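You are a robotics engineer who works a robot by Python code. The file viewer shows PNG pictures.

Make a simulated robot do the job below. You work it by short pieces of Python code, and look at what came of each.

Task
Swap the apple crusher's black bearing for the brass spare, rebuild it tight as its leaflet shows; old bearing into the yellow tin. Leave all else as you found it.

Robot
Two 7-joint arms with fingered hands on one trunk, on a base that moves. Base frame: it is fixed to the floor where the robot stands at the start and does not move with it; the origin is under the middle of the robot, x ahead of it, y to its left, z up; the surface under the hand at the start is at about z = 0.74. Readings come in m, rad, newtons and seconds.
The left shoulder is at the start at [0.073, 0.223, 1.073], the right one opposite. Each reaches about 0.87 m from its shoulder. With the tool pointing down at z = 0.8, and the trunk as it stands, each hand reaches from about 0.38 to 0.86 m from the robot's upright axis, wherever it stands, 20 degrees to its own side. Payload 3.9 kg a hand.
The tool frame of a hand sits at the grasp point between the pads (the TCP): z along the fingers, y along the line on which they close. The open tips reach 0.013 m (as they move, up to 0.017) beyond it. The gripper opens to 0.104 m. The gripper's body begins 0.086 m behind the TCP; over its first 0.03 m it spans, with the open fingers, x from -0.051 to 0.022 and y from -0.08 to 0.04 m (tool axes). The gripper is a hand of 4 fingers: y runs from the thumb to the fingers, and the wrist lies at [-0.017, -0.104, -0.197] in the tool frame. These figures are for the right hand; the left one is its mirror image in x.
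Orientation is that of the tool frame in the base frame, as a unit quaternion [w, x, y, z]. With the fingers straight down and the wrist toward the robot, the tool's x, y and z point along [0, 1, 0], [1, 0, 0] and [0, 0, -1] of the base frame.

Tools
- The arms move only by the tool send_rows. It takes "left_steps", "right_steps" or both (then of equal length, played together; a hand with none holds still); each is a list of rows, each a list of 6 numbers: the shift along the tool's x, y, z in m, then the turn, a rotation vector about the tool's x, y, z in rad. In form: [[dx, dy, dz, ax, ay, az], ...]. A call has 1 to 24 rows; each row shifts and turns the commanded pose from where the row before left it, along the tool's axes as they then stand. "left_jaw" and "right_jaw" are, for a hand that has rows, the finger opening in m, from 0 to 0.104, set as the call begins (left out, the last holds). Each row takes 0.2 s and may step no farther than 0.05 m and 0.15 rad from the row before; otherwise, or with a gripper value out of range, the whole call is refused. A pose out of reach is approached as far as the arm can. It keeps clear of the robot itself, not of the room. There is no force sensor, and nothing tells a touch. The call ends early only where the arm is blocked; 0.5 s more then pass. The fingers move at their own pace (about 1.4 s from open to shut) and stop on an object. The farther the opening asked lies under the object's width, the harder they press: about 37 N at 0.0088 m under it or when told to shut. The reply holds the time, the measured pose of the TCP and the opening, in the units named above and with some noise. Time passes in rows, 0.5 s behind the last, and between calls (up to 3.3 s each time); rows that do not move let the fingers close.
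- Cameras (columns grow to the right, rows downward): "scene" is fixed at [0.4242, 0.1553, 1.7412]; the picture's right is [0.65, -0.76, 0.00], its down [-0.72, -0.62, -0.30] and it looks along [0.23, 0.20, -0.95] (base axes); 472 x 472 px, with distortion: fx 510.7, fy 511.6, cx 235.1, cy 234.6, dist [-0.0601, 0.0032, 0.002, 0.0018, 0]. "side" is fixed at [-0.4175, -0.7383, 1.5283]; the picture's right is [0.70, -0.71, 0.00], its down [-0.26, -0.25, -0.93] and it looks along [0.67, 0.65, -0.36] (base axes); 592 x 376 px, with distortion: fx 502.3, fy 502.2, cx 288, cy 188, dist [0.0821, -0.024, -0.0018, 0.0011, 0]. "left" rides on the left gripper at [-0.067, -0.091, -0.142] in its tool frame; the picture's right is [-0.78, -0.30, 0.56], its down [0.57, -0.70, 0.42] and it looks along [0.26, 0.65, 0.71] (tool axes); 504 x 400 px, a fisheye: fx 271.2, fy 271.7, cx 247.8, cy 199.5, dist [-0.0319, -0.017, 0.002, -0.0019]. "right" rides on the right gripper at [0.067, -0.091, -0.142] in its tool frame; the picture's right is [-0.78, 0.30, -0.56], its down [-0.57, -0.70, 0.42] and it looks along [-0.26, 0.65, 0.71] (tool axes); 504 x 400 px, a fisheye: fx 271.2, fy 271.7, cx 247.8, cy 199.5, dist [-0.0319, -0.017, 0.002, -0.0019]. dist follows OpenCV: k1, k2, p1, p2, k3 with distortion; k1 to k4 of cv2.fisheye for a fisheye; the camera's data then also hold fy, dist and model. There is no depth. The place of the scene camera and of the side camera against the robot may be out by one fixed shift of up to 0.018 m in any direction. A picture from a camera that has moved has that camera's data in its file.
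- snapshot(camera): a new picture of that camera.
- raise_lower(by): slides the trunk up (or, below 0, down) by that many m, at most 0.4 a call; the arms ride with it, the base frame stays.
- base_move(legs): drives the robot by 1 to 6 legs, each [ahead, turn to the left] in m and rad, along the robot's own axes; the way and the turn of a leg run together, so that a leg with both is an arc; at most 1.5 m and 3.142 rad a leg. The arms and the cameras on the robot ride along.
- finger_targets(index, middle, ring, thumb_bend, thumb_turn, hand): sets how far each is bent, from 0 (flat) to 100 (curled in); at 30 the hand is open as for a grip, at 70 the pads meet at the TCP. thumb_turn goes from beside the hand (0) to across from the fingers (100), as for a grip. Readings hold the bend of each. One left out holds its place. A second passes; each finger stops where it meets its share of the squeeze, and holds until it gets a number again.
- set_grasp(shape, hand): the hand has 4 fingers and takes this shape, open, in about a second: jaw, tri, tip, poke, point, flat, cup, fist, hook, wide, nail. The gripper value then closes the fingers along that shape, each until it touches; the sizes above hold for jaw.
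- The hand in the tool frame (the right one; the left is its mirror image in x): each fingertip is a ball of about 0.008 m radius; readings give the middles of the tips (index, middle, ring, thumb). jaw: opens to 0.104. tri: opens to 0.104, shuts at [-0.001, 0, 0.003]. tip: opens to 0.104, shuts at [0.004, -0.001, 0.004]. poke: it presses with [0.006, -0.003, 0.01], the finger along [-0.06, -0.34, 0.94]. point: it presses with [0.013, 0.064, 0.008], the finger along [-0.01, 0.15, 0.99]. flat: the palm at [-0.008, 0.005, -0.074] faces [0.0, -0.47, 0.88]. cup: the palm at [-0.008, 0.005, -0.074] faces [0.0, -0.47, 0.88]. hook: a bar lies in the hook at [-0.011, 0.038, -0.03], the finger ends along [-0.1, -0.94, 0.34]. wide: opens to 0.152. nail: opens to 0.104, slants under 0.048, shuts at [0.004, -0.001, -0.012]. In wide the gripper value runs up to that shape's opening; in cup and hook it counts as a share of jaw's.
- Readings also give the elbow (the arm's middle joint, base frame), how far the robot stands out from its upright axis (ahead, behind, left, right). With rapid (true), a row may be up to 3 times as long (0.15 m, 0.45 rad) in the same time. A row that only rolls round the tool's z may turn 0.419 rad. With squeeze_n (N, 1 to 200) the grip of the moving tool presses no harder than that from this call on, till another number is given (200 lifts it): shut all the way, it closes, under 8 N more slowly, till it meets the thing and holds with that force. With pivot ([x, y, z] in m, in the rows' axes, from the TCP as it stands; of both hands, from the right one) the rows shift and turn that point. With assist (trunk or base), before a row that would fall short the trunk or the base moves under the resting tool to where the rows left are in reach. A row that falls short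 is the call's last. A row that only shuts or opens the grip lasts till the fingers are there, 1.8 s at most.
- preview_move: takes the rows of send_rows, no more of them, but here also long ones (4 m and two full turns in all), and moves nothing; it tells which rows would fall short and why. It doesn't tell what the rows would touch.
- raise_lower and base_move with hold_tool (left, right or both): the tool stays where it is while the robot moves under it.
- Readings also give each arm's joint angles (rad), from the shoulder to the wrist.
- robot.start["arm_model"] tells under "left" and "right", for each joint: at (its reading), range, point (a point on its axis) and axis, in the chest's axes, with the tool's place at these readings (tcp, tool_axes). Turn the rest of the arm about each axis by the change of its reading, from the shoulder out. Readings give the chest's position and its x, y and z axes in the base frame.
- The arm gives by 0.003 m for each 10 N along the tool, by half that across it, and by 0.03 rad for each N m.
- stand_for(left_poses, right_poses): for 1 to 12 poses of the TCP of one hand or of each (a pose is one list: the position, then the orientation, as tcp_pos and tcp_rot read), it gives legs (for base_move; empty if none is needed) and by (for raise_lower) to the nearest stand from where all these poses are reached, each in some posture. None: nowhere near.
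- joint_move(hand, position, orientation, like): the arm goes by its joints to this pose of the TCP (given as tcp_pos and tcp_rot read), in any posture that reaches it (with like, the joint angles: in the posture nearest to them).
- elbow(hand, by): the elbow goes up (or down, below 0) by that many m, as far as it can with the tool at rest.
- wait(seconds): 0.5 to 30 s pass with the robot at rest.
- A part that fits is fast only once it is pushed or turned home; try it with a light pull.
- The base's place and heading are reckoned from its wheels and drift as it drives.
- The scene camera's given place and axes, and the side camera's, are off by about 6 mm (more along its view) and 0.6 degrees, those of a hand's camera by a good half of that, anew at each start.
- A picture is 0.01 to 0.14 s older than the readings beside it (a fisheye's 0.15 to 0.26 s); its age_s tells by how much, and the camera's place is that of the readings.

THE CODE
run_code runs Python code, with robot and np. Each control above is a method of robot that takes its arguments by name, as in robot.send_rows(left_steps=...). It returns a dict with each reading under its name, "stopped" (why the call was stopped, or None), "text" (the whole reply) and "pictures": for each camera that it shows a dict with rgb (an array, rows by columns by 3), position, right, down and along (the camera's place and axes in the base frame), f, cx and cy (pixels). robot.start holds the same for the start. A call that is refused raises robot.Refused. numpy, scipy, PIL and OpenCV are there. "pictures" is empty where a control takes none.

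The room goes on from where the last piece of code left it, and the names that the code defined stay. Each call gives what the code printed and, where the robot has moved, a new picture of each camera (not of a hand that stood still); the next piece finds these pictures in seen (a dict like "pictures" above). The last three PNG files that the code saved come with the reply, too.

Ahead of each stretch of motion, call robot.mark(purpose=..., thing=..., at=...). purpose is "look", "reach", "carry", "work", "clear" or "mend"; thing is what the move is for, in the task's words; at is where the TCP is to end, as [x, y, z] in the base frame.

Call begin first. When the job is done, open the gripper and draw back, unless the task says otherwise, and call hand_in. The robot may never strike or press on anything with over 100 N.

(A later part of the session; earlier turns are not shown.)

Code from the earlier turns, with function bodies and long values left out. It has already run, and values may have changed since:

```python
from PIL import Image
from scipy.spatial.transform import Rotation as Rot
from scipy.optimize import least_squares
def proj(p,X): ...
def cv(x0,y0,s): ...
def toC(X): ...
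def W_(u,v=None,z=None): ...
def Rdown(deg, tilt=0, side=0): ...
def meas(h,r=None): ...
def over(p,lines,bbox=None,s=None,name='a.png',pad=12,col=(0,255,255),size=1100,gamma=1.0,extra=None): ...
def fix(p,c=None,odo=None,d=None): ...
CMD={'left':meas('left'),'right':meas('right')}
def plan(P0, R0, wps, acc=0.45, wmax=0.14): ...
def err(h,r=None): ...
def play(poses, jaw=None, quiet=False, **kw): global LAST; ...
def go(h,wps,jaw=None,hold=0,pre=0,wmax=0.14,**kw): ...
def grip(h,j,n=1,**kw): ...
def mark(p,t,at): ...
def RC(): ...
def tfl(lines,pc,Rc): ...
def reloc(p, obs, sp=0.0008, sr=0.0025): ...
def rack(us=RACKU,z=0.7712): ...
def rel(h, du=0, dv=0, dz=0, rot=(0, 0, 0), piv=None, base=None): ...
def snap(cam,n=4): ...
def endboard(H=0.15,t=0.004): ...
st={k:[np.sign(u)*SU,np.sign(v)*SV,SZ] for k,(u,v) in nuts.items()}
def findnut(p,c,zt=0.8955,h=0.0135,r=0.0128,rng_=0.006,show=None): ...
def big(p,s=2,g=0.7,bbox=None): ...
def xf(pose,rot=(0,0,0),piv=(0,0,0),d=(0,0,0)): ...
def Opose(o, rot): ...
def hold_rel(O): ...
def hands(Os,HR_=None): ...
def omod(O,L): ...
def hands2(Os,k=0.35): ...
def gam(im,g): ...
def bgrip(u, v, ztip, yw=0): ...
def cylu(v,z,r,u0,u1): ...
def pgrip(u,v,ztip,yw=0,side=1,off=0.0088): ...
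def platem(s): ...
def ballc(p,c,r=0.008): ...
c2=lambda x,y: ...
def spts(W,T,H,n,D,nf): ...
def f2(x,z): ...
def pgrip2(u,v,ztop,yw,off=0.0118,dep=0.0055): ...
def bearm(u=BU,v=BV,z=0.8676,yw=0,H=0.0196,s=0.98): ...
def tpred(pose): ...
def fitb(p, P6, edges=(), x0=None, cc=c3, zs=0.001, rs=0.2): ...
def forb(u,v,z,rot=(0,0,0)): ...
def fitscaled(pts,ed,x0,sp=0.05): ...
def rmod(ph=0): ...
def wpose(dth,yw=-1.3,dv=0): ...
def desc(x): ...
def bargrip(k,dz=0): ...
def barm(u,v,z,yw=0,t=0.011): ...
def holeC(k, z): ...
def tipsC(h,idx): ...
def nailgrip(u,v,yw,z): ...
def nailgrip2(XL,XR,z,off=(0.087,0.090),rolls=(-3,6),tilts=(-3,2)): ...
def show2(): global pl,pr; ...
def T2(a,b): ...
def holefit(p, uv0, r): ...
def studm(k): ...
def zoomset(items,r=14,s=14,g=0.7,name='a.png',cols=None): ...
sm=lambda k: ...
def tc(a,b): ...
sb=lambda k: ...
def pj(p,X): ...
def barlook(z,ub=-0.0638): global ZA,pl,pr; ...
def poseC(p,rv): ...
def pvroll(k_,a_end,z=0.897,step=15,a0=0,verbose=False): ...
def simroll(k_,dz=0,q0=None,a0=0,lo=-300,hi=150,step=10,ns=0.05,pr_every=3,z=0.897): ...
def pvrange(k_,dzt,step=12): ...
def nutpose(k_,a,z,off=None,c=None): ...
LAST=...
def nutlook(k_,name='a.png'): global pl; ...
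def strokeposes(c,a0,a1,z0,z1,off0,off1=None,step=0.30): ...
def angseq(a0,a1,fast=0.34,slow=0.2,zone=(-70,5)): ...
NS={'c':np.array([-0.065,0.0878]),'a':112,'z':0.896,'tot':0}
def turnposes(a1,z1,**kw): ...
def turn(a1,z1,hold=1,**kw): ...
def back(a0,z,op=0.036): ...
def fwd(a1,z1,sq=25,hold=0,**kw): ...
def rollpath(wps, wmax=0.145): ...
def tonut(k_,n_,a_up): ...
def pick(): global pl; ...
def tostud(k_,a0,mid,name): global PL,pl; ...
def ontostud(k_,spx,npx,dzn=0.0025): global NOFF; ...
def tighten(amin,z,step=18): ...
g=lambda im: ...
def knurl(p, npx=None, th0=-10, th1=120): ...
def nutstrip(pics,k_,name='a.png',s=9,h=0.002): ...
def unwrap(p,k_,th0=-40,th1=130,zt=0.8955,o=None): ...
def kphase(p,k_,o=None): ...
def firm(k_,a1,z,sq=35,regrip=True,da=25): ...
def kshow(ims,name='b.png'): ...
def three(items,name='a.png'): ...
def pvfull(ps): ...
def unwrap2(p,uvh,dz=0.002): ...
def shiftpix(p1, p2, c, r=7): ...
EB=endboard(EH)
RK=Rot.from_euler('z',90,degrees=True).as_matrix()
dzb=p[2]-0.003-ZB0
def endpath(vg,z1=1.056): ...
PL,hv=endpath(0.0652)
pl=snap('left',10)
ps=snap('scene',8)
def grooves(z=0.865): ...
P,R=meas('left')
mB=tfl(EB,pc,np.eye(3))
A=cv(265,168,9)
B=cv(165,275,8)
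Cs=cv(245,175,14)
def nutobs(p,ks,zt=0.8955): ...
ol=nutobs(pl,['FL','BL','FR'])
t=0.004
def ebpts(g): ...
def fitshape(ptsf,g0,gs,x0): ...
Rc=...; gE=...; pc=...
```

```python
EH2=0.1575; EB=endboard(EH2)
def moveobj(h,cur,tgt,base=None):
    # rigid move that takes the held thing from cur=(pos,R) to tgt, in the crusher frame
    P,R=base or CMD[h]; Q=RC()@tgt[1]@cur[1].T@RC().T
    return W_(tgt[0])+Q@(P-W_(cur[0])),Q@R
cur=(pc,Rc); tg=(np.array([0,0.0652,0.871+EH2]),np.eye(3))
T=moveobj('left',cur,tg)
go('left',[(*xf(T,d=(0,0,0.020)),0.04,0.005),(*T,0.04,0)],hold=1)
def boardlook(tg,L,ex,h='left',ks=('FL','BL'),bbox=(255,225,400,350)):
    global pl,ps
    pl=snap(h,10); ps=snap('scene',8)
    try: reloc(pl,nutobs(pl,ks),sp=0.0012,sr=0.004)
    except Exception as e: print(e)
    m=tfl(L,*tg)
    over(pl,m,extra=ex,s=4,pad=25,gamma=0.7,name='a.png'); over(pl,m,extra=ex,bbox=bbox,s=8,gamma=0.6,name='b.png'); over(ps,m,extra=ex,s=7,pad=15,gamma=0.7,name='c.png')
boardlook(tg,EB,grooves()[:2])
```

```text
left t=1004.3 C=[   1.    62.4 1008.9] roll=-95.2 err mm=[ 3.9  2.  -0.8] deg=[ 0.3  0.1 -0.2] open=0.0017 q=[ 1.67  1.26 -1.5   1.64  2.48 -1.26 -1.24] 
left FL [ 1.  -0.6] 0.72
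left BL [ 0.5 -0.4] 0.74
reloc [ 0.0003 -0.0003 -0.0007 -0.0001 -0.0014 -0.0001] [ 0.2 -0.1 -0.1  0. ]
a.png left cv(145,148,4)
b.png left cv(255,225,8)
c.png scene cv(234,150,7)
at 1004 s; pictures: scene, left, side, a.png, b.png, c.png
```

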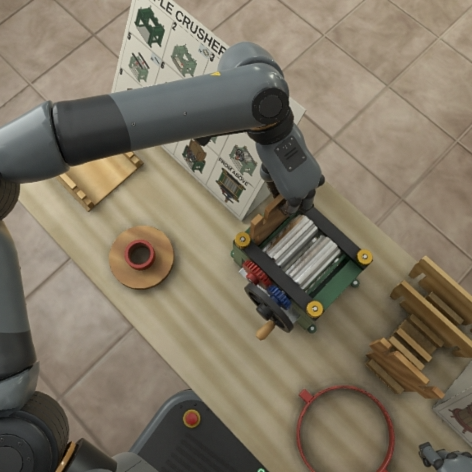

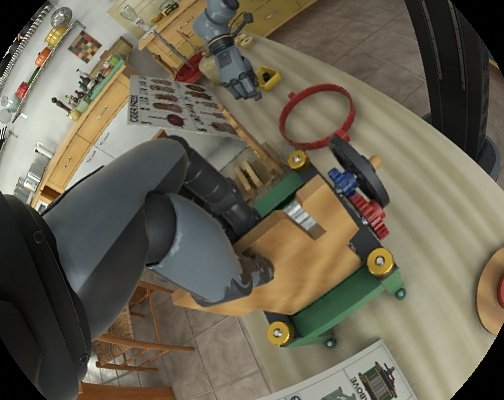

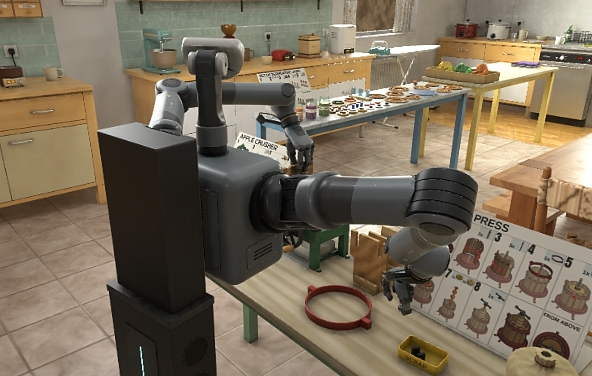

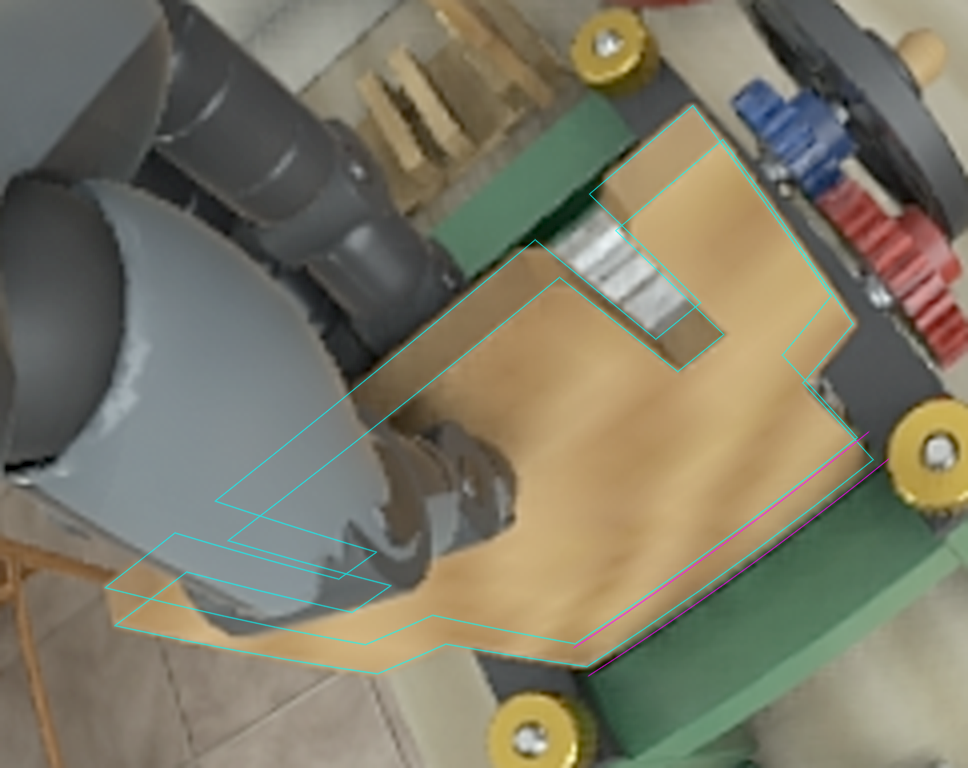

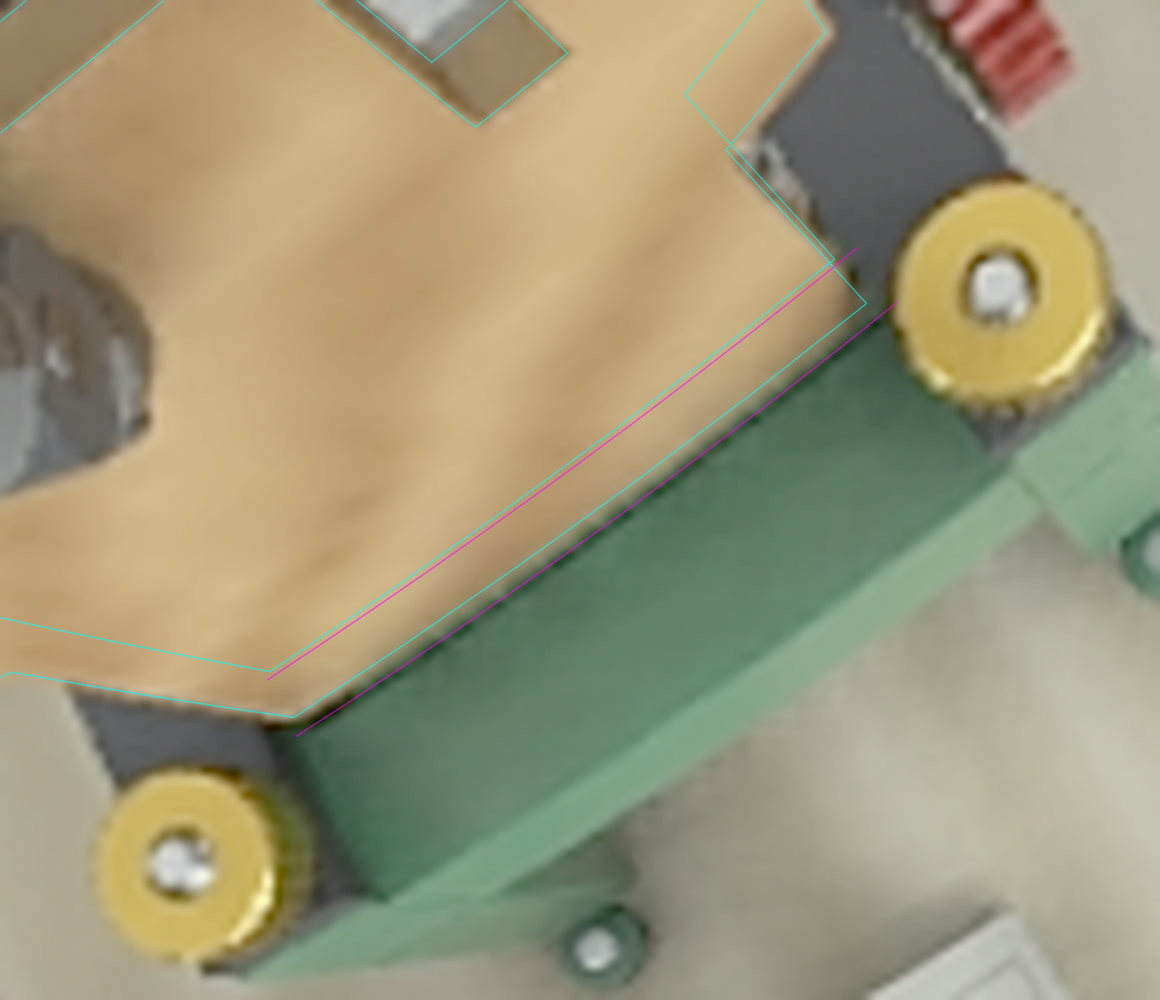

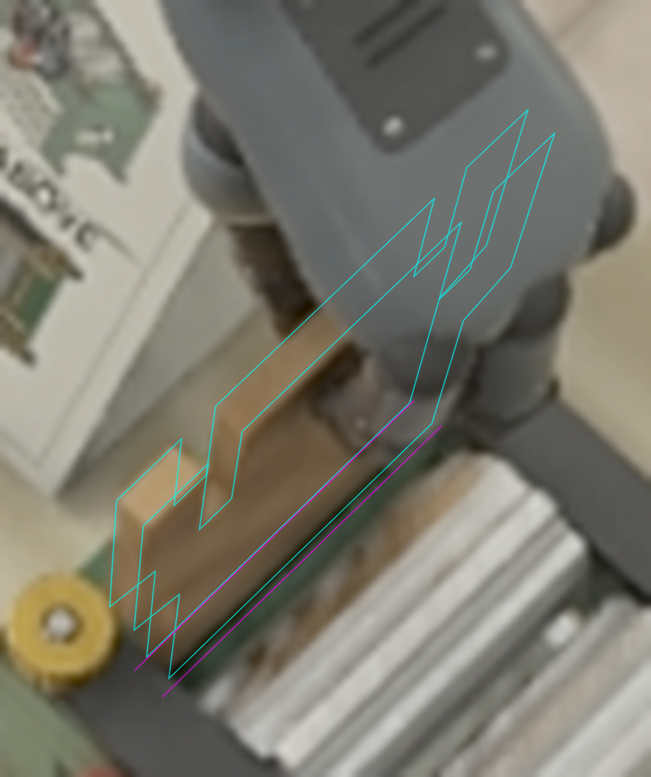

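```python
def pushin(h,du,dv,first,rest,thr=1.8):
    z0=err(h)[0][2]
    go(h,[(*rel(h,du,dv,-2),0.015,0.0005),(*rel(h,du,dv,-first),0.02,0)]); dz=err(h)[0][2]-z0; print('  load %.1f'%dz)
    if dz>thr: print('NOT IN'); return False
    go(h,[(*rel(h,0,0,-rest),0.04,0)],hold=1); print('  load %.1f'%(err(h)[0][2]-z0)); return True
ok=pushin('left',0,-0.8,11,28)
tg=(np.array([0,0.0652,0.991]),np.eye(3)); boardlook(tg,EB,grooves()[:2])
```

```text
left t=1005.2 C=[  0.5  61.1 998.1] roll=-95.2 err mm=[ 3.4  1.5 -0.6] deg=[ 0.3  0.3 -0.2] open=0.0018 q=[ 1.66  1.26 -1.5   1.65  2.46 -1.24 -1.24] 
  load 0.2
left t=1006.4 C=[  0.8  62.3 971.7] roll=-95.2 err mm=[3.7 2.7 1. ] deg=[ 0.3  0.1 -0.2] open=0.0020 q=[ 1.63  1.24 -1.54  1.66  2.45 -1.19 -1.27] 
  load 1.8
left FL [ 1.6 -0.2] 0.69
left BL [ 1.  -0.1] 0.76
reloc [ 0.0005 -0.0007 -0.0008 -0.0008 -0.0015  0.0004] [ 0.2 -0.1 -0.1  0.1]
a.png left cv(146,150,4)
b.png left cv(255,225,8)
c.png scene cv(233,159,7)
at 1006 s; pictures: scene, left, side, a.png, b.png, c.png
```

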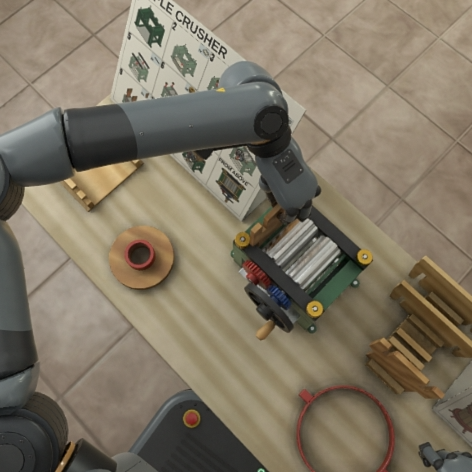

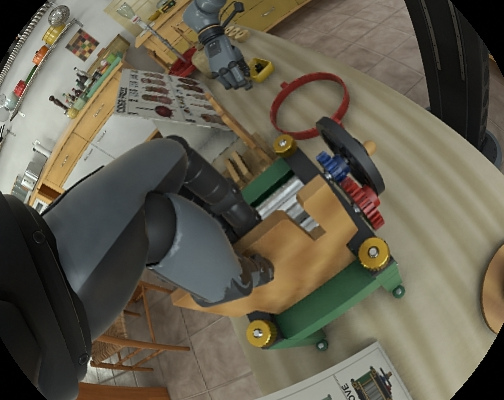

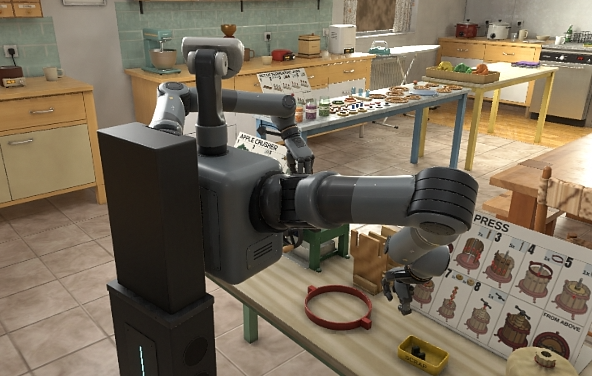

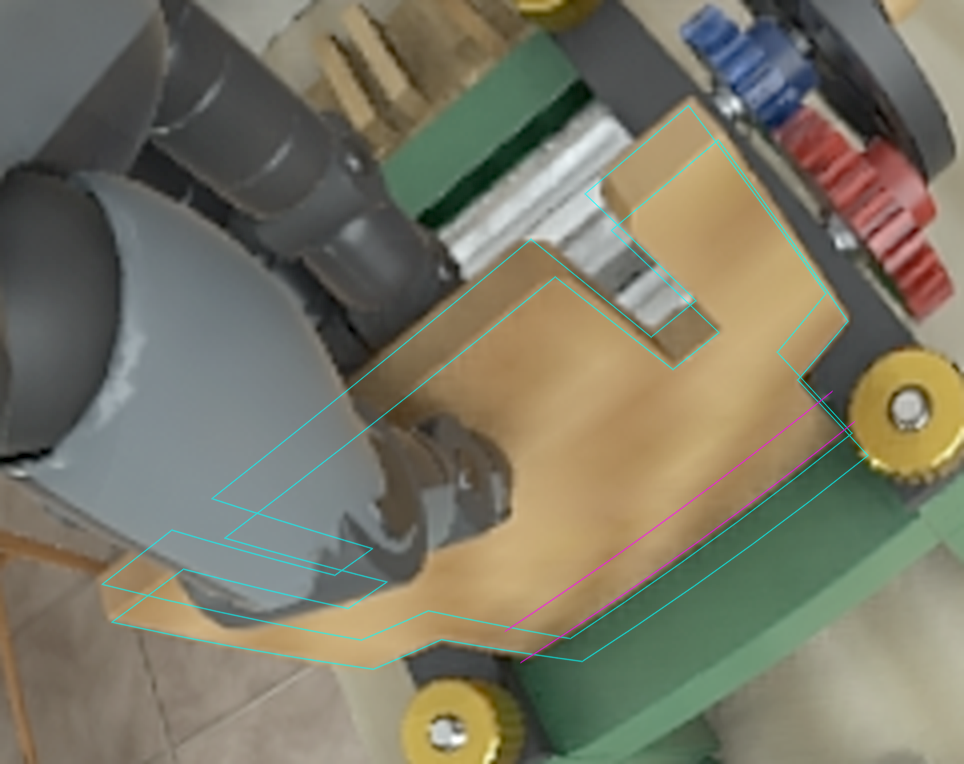

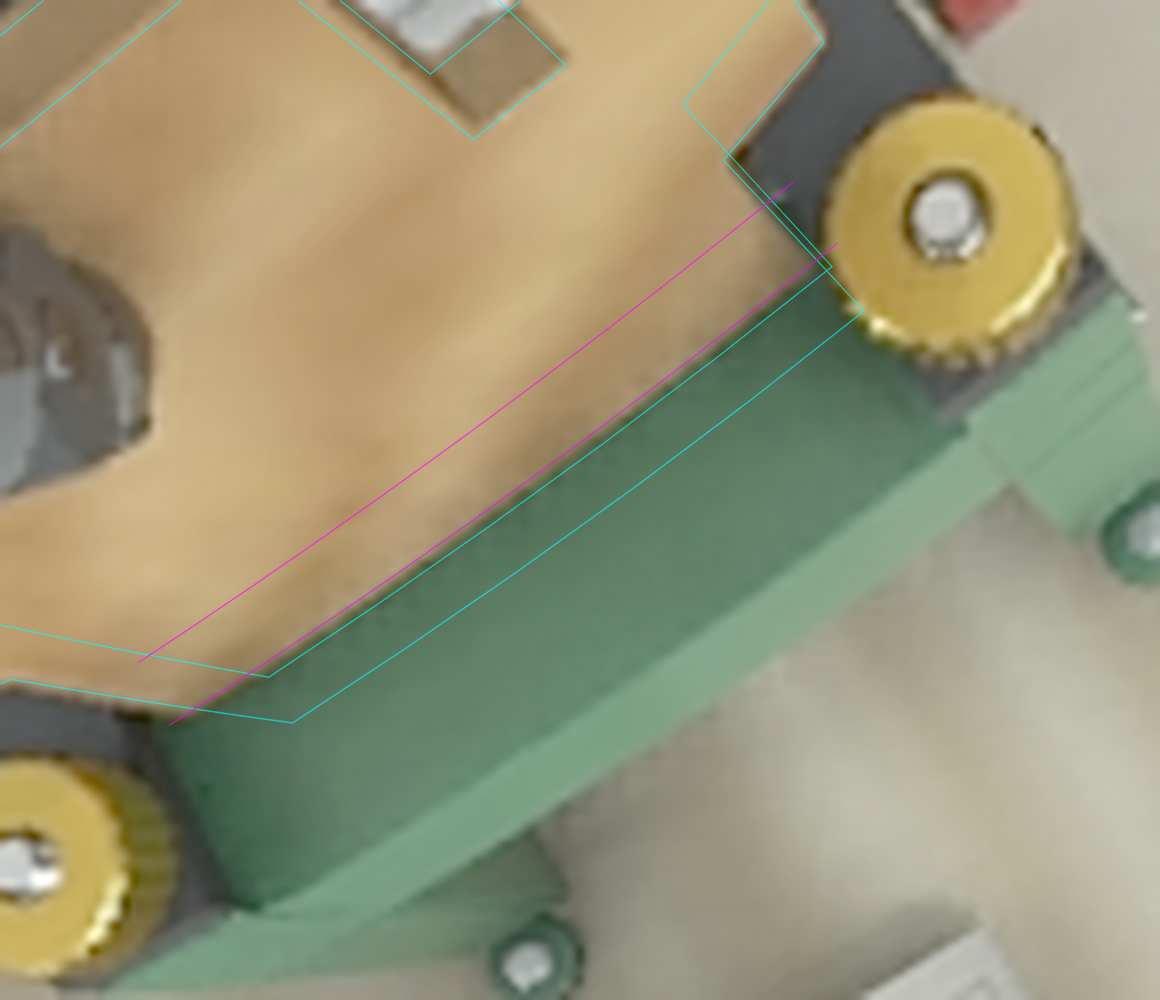

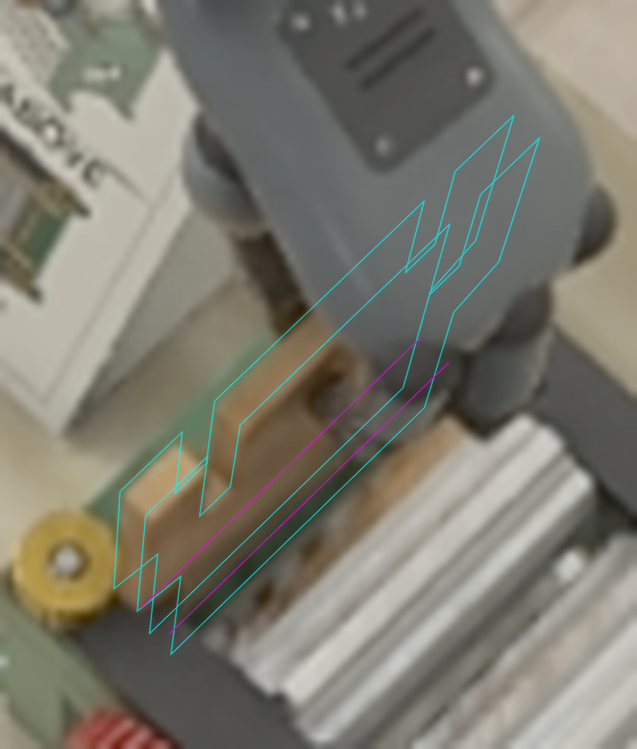

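```python
import inspect
ps=snap('scene',8); pd=snap('side',6); pl=snap('left',4)
big(ps,2.4,0.8,None) if False else None
Image.fromarray(ps['rgb']).resize((472*2,472*2),Image.LANCZOS).save('a.png')
Image.fromarray(pd['rgb']).resize((592*2,376*2),Image.LANCZOS).save('b.png')
Image.fromarray(pl['rgb']).resize((504*2,400*2),Image.LANCZOS).save('c.png')
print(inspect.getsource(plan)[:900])
print(toC(meas('left')[0]),toC(meas('right')[0]), err('left'), LAST['left_joints'] if 'left_joints' in LAST else [k for k in LAST])
```

```text
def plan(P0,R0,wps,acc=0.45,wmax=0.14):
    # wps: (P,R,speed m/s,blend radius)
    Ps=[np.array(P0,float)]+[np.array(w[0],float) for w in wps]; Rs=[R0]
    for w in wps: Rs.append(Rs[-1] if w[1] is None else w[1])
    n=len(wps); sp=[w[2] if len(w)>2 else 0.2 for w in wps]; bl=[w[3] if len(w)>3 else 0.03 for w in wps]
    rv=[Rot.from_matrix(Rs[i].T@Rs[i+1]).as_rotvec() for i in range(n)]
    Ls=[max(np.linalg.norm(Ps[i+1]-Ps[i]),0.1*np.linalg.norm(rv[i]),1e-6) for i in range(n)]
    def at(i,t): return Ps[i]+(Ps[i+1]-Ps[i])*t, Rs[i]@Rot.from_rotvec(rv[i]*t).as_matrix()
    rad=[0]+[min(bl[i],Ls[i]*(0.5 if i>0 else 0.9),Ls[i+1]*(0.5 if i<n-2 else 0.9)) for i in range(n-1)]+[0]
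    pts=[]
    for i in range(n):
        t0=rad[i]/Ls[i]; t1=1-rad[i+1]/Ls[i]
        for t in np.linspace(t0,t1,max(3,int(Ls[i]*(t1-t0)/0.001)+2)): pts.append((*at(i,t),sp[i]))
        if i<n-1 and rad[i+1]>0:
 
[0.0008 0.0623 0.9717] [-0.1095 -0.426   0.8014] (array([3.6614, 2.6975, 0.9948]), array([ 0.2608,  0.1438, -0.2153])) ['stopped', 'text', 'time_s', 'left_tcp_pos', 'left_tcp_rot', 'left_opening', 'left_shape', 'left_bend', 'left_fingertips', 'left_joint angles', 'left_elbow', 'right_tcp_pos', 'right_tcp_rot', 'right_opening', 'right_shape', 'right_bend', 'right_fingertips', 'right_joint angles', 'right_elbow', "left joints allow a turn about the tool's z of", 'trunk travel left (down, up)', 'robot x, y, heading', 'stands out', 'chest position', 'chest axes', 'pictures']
at 1006 s; pictures: a.png, b.png, c.png
```

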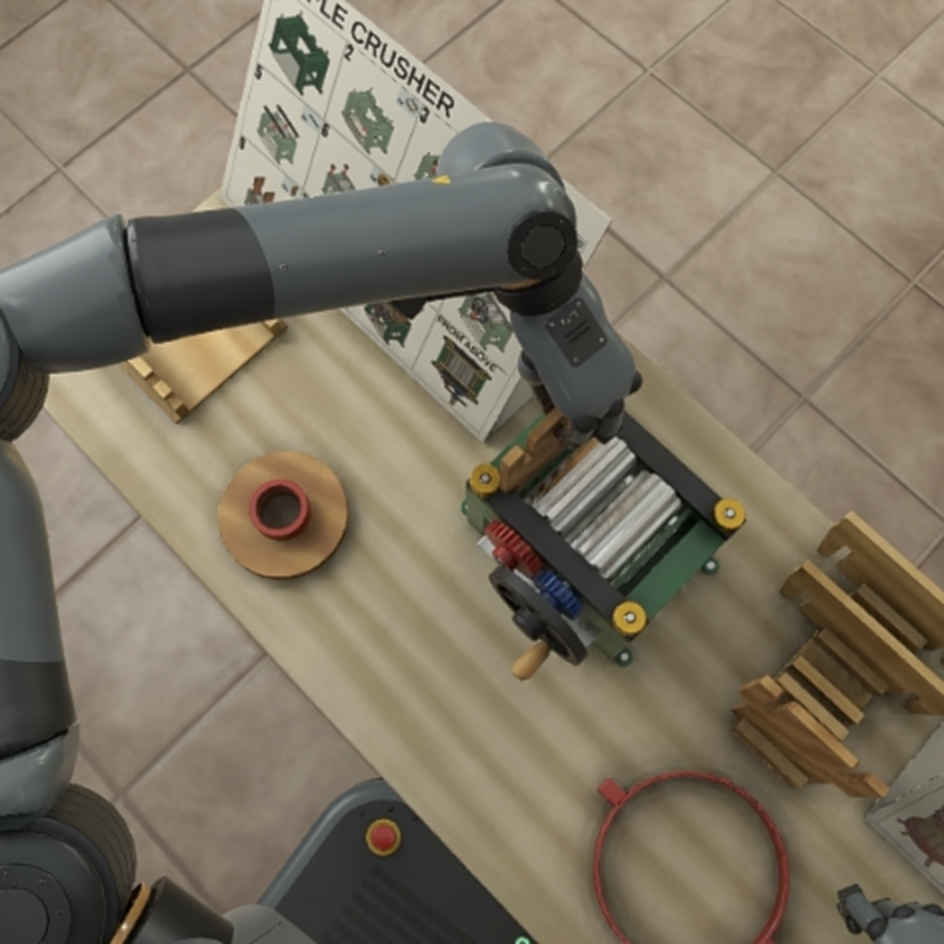

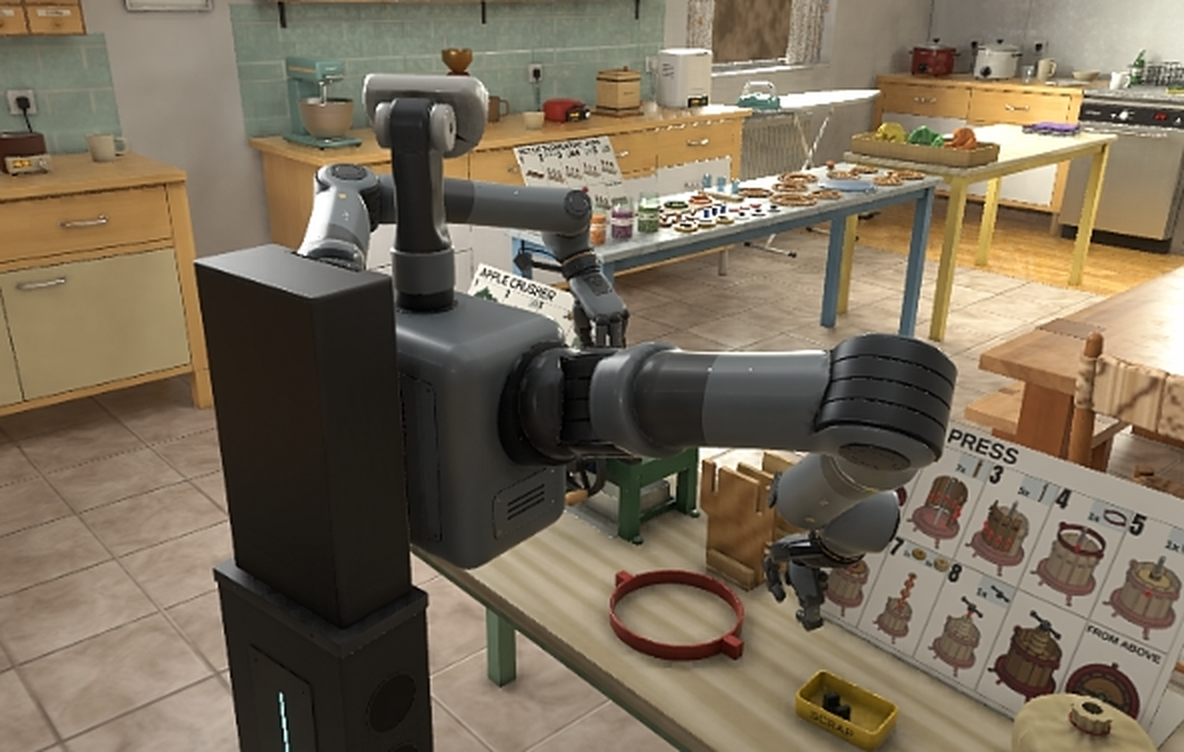

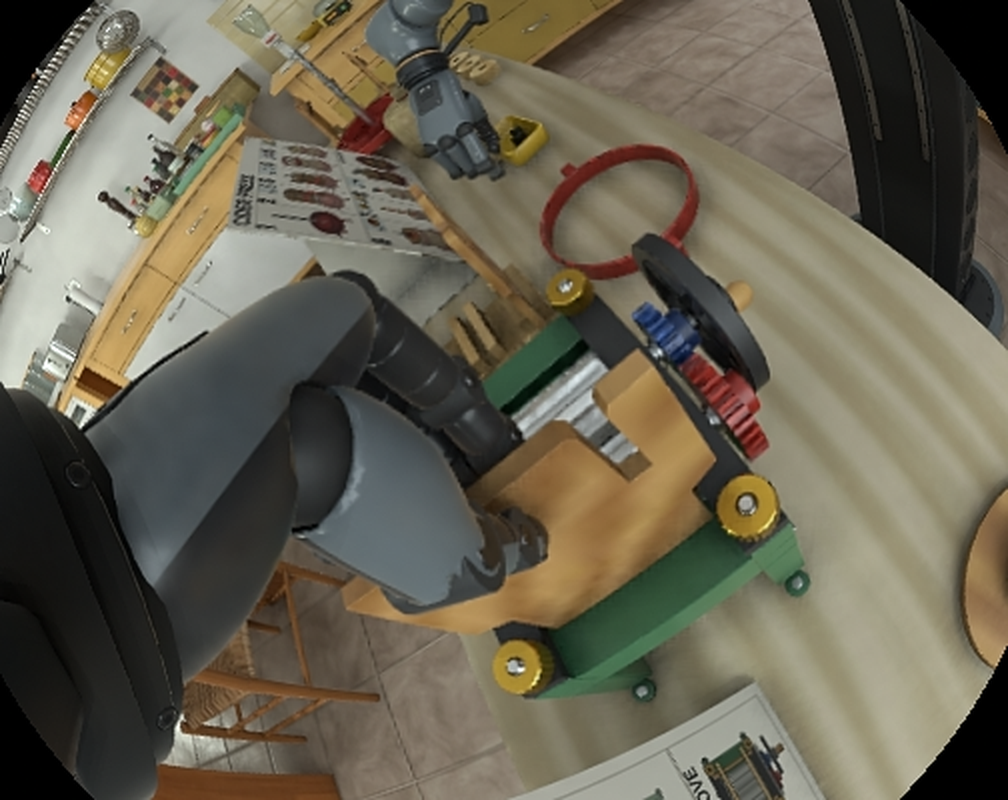

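```python
m=tfl(EB,(-0.026,-0.260,0.905),RK)
over(ps,m,extra=rack(),s=8,pad=15,gamma=0.7,name='a.png')
over(pd,m,extra=rack(),s=10,pad=15,gamma=0.7,name='b.png')
over(pl,m,extra=rack(),s=8,pad=15,gamma=0.7,name='c.png')
print(LAST['left_joint angles'],LAST['right_joint angles'],LAST['left_opening'])
```

```text
a.png scene cv(348,321,8)
b.png side cv(333,213,10)
c.png left cv(190,75,8)
[1.627, 1.243, -1.536, 1.655, 2.454, -1.189, -1.274] [1.187, 2.014, -1.904, 2.473, 1.566, -0.255, -0.415] 0.002
at 1006 s; pictures: a.png, b.png, c.png
```

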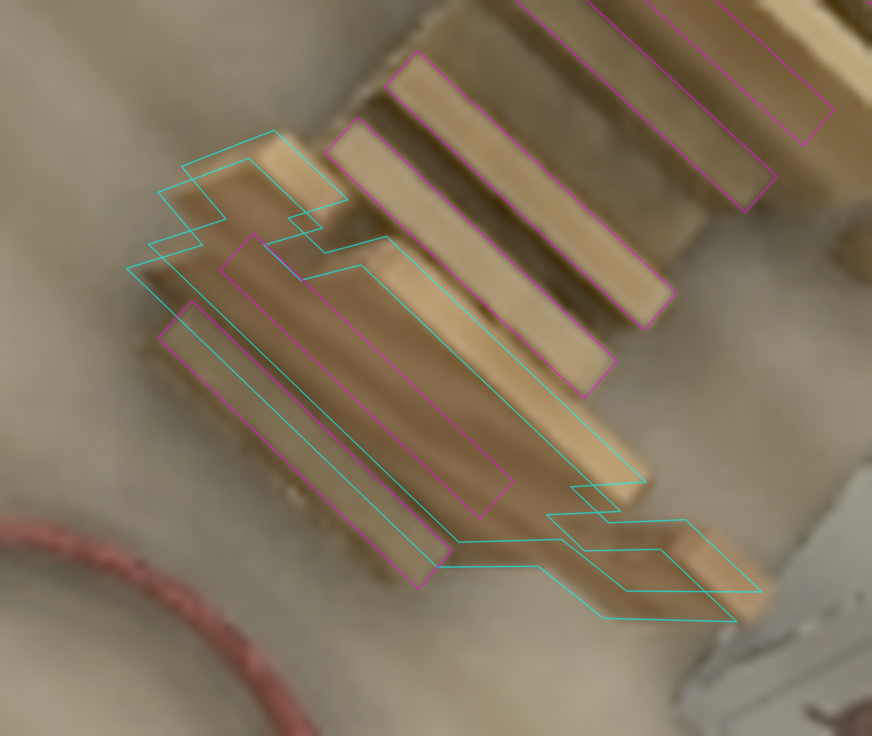

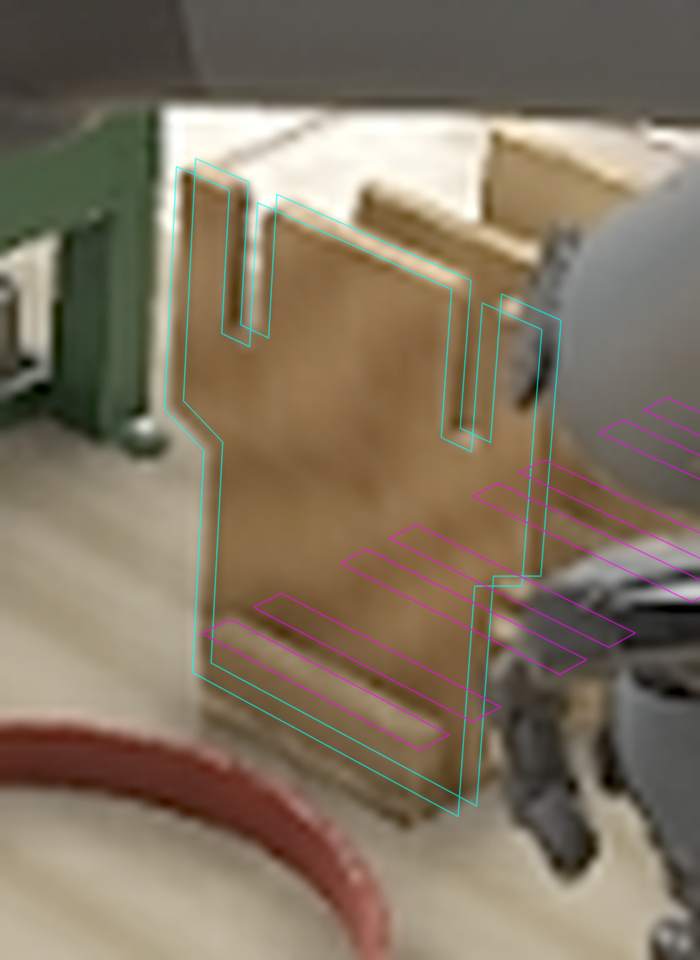

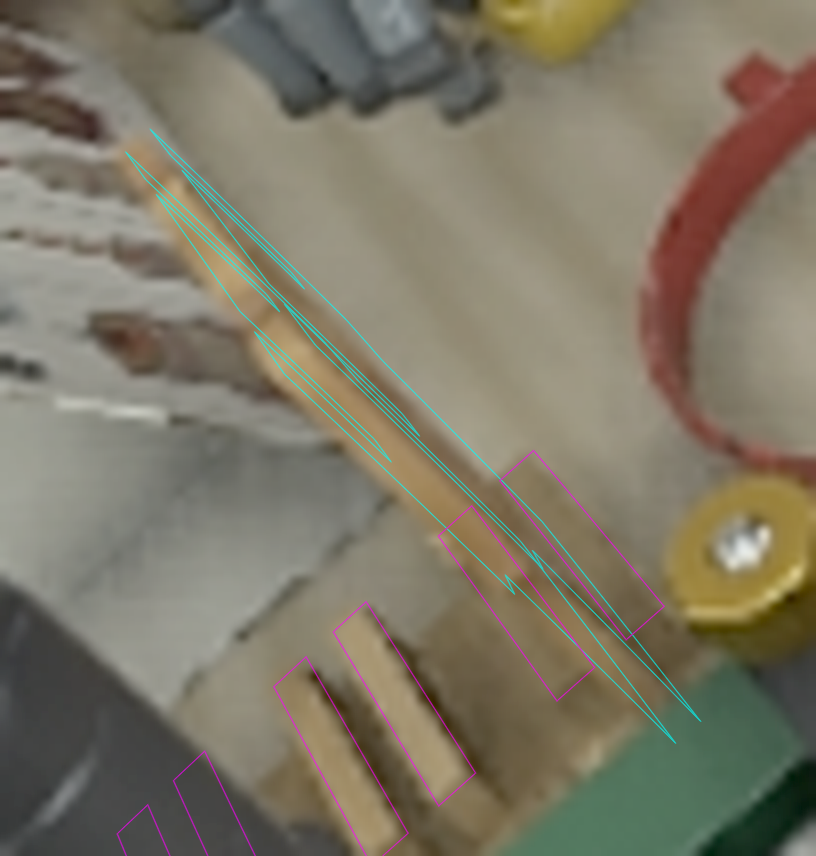

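```python
p=toC(CMD['left'][0]); print(p, Rot.from_matrix(CMD['left'][1]@Rdown(-90).T).as_rotvec()*57.3)
NS['a']=-95.2
tgt=np.array([-0.0265,-0.2645,0.926])
path=rollpath([(p+[0,0,0.05],-95.2,0.10,0.015),((-0.012,-0.03,1.035),-70,0.2,0.04),((tgt[0],tgt[1]+0.01,0.985),0,0.22,0.03),(tgt,0,0.1,0)])
print(len(path),pvfull(path))
for P,R in path: print(toC(P).round(3),end=' ')
```

```text
[-0.0028  0.0596  0.9707] [-0.6413 -0.9227 -4.9461]
17 every row is in reach

[-0.003  0.06   0.983] [-0.003  0.06   1.003] [-0.004  0.047  1.023] [-0.007  0.018  1.027] [-0.01  -0.01   1.031] [-0.012 -0.038  1.031] [-0.014 -0.065  1.027] [-0.016 -0.091  1.021] [-0.018 -0.117  1.016] [-0.019 -0.144  1.01 ] [-0.021 -0.17   1.004] [-0.023 -0.196  0.998] [-0.024 -0.222  0.992] [-0.026 -0.248  0.979] [-0.026 -0.259  0.958] [-0.026 -0.262  0.938] [-0.026 -0.264  0.926]
at 1006 s; pictures: scene, side
```

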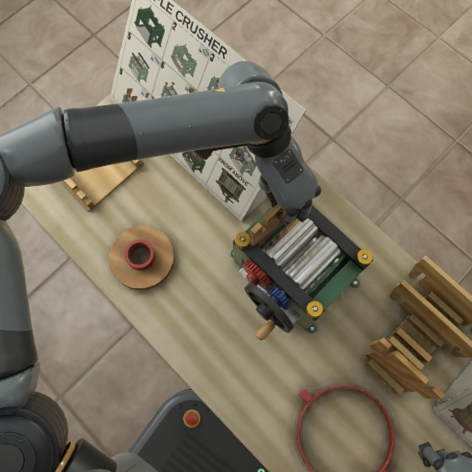

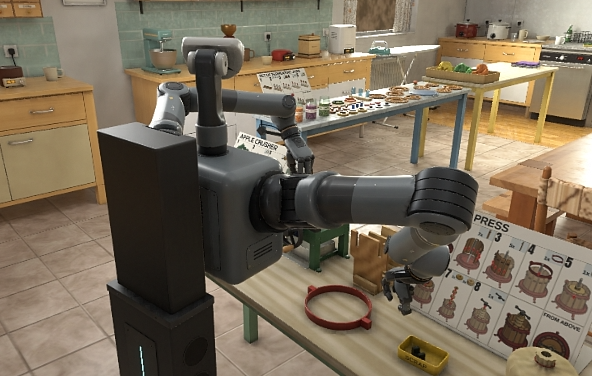

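```python
mark('clear','left end board of the hopper',W_(p+[0,0,0.05]))
grip('left',0.032,n=2)
mark('reach','right end board of the hopper',W_(tgt))
path=rollpath([(p+[0,0,0.055],-95.2,0.10,0.015),((-0.012,-0.03,1.035),-70,0.2,0.04),((tgt[0],tgt[1]+0.005,0.985),0,0.22,0.03),(tgt,0,0.1,0)])
play({'left':path+path[-1:]}); NS['a']=0
print(LAST['left_joint angles'])
pl=snap('left',8); ps=snap('scene',6)
m=tfl(EB,(-0.0245,-0.2625,0.904),RK)
over(pl,m,extra=rack(),s=4,pad=25,gamma=0.7,name='a.png')
over(ps,tfl(EB,(0,0.0652,0.991),np.eye(3)),s=8,pad=25,gamma=0.7,name='b.png')
```

```text
left t=1007.9 C=[  0.3  62.3 970.8] roll=-95.2 err mm=[3.2 2.8 0.1] deg=[ 0.3  0.3 -0.2] open=0.0319 q=[ 1.62  1.24 -1.54  1.66  2.45 -1.19 -1.28] 
left t=1012.0 C=[ -26.1 -262.   923.8] roll=-0.4 err mm=[ 0.4  2.5 -2.2] deg=[ 0.4  0.3 -0.4] open=0.0320 q=[ 2.17  0.4  -1.95  1.99  1.19 -0.94  2.05] 
[2.173, 0.403, -1.953, 1.986, 1.192, -0.942, 2.054]
a.png left cv(179,177,4)
b.png scene cv(223,149,8)
at 1012 s; pictures: scene, left, side, a.png, b.png
```

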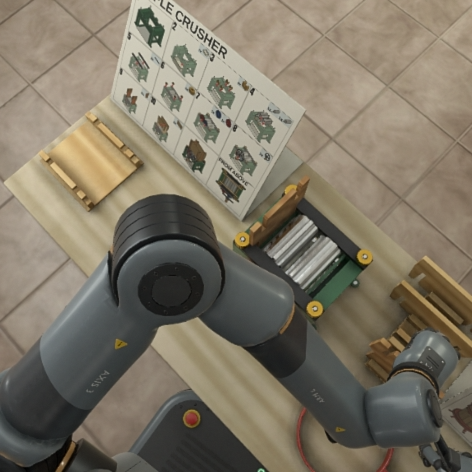

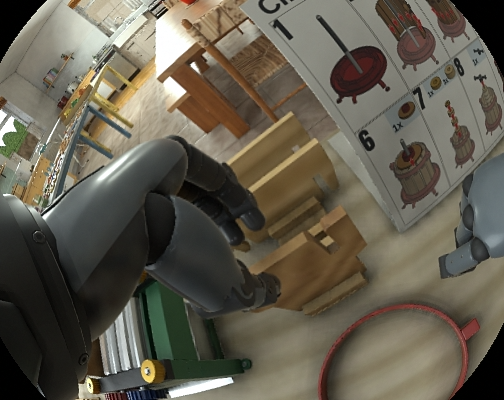

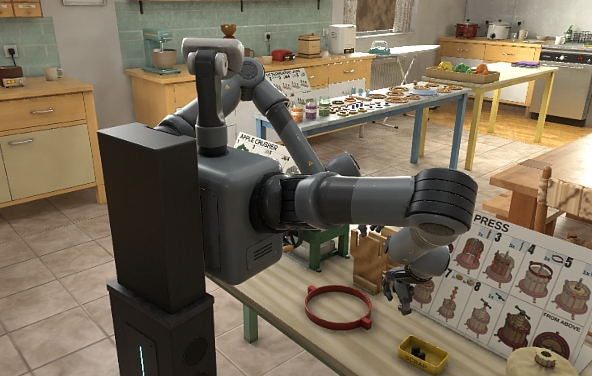

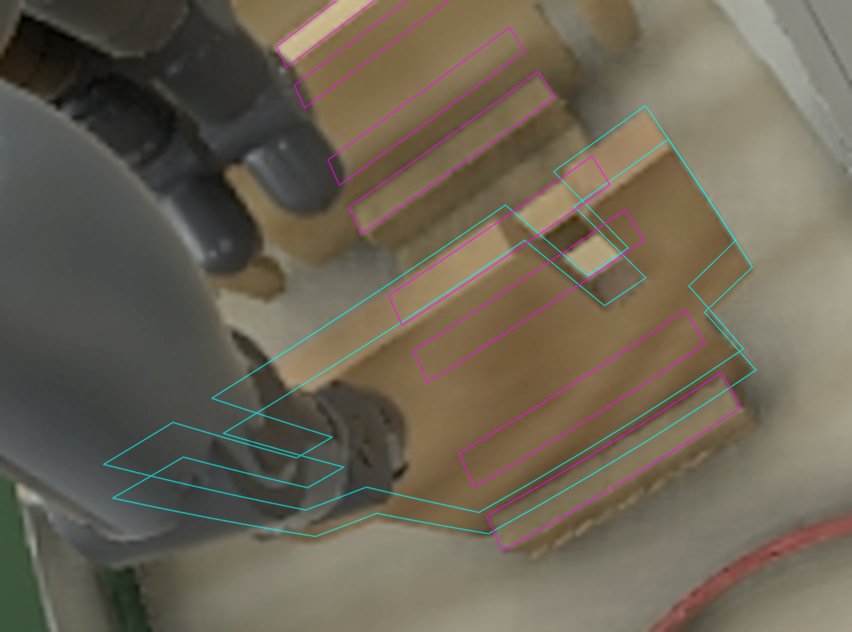

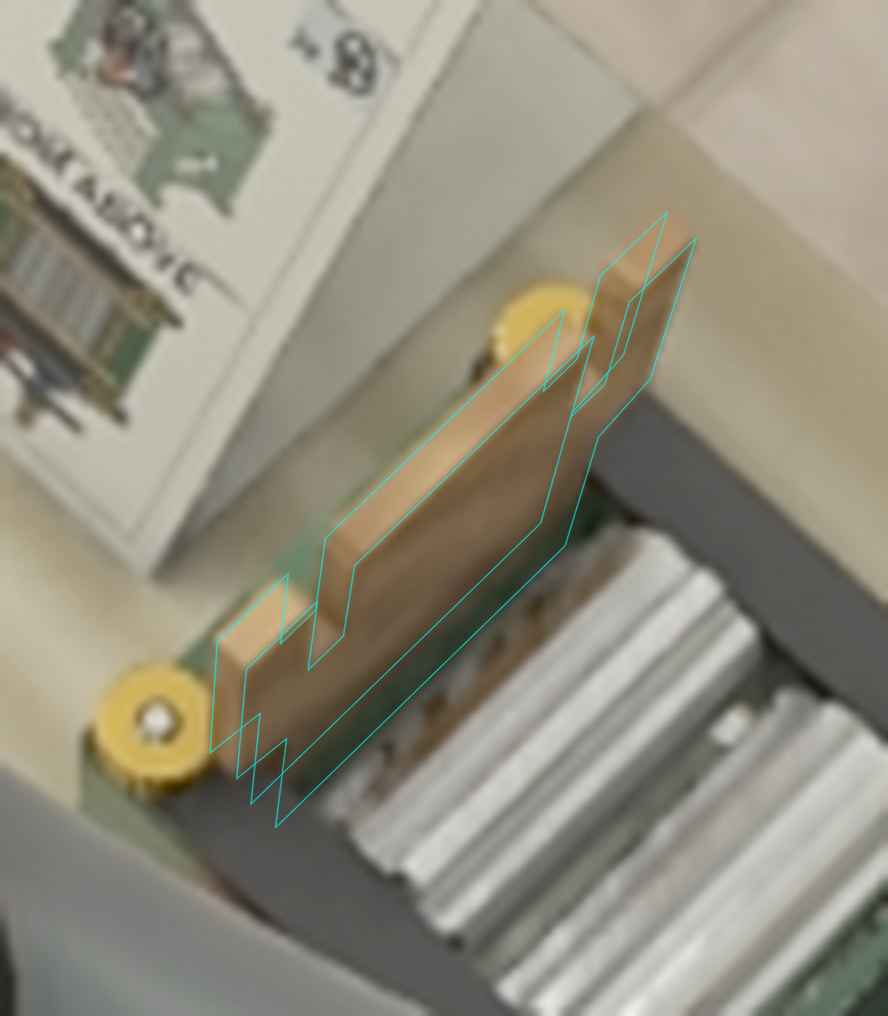

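```python
g=np.array([-0.0262,-0.2648,0.887]); mark('reach','right end board of the hopper',W_(g))
go('left',[(W_(g),Rdown(0),0.08,0)])
grip('left',0.0,n=1,squeeze_n=25)
pl=snap('left',6)
over(pl,m,extra=rack(),s=4,pad=25,gamma=0.7,name='a.png')
path,hv=endpath(-0.0652); print(hv,len(path),pvfull(path))
for P,R in path: print(toC(P).round(3),end=' ')
print(LAST['left_fingertips'])
```

```text
left t=1013.0 C=[ -25.4 -261.6  886.5] roll=-0.4 err mm=[ 0.8  3.2 -0.5] deg=[ 0.5  0.3 -0.4] open=0.0320 q=[ 2.11  0.34 -2.01  1.95  1.09 -0.92  2.13] 
left t=1015.1 C=[ -25.4 -261.4  886.1] roll=-0.4 err mm=[ 0.8  3.4 -0.9] deg=[ 0.4  0.3 -0.4] open=0.0015 q=[ 2.11  0.34 -2.01  1.95  1.09 -0.92  2.13] 
a.png left cv(145,151,4)
[-0.0025 -0.0692  1.04  ] 18 every row is in reach

[-0.026 -0.265  0.897] [-0.026 -0.265  0.909] [-0.026 -0.265  0.925] [-0.026 -0.264  0.957] [-0.026 -0.262  0.992] [-0.025 -0.261  1.027] [-0.024 -0.251  1.052] [-0.022 -0.233  1.056] [-0.02  -0.216  1.056] [-0.018 -0.198  1.056] [-0.015 -0.18   1.056] [-0.013 -0.163  1.056] [-0.011 -0.145  1.056] [-0.009 -0.128  1.056] [-0.007 -0.11   1.056] [-0.005 -0.092  1.056] [-0.003 -0.074  1.051] [-0.003 -0.069  1.04 ] [[-0.0069, 0.0086, 0.0042], [0.0112, 0.0079, 0.0038], [0.0305, -0.0076, -0.06], [0.0008, -0.0105, 0.0016]]
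at 1015 s; pictures: scene, left, side, a.png
```

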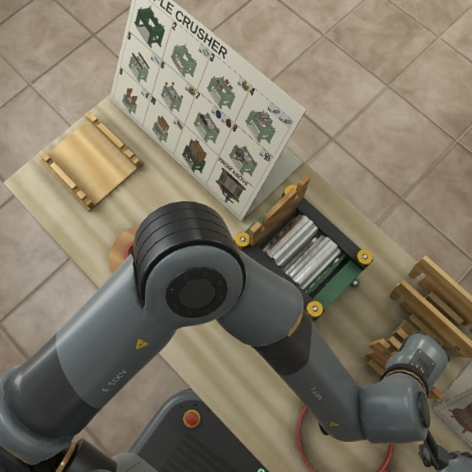

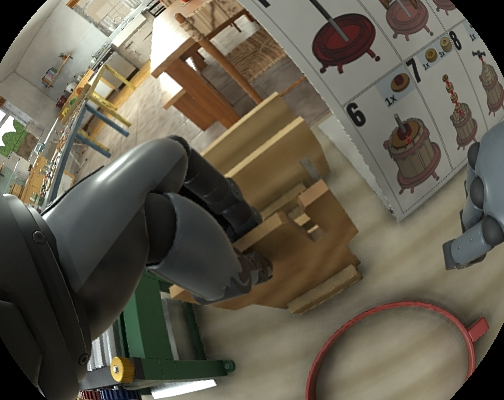

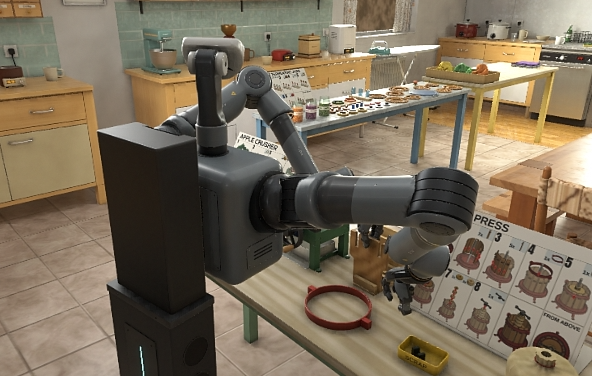

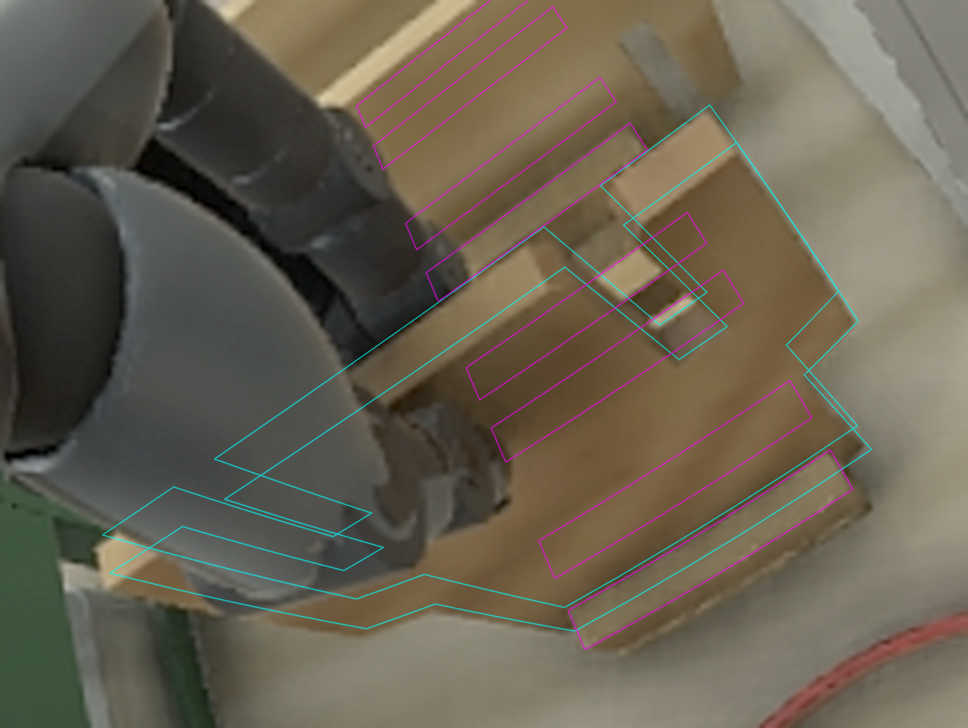

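```python
p=toC(CMD['left'][0]); hv=np.array([-0.0025,-0.0692,1.038]); z1=1.056
path=rollpath([(p+[0.0,0,0.035],0,0.06,0.01),((p[0]+0.001,p[1]+0.005,z1),-4,0.18,0.025),((hv[0],hv[1]-0.005,z1),-95,0.2,0.012),(hv,-95,0.08,0)])
print(pvfull(path))
mark('carry','right end board of the hopper',W_(hv))
play({'left':path+path[-1:]*2}); NS['a']=-95
P,R=meas('left'); c=toC(P)
pl=snap('left',10); ps=snap('scene',8)
guess=(c+[0,0.001,0.018],np.eye(3))
m=tfl(EB,*guess)
over(pl,m,extra=grooves()[2:],s=4,pad=25,gamma=0.7,name='a.png')
over(ps,m,extra=grooves()[2:],s=7,pad=25,gamma=0.7,name='c.png')
```

```text
every row is in reach

left t=1019.4 C=[   1.   -67.  1036.5] roll=-95.2 err mm=[ 3.5  2.2 -1.5] deg=[ 0.1  0.1 -0.2] open=0.0019 q=[ 1.68  1.06 -1.36  1.71  2.36 -1.17 -0.91] 
a.png left cv(145,150,4)
c.png scene cv(285,191,7)
at 1019 s; pictures: scene, left, side, a.png, c.png
```

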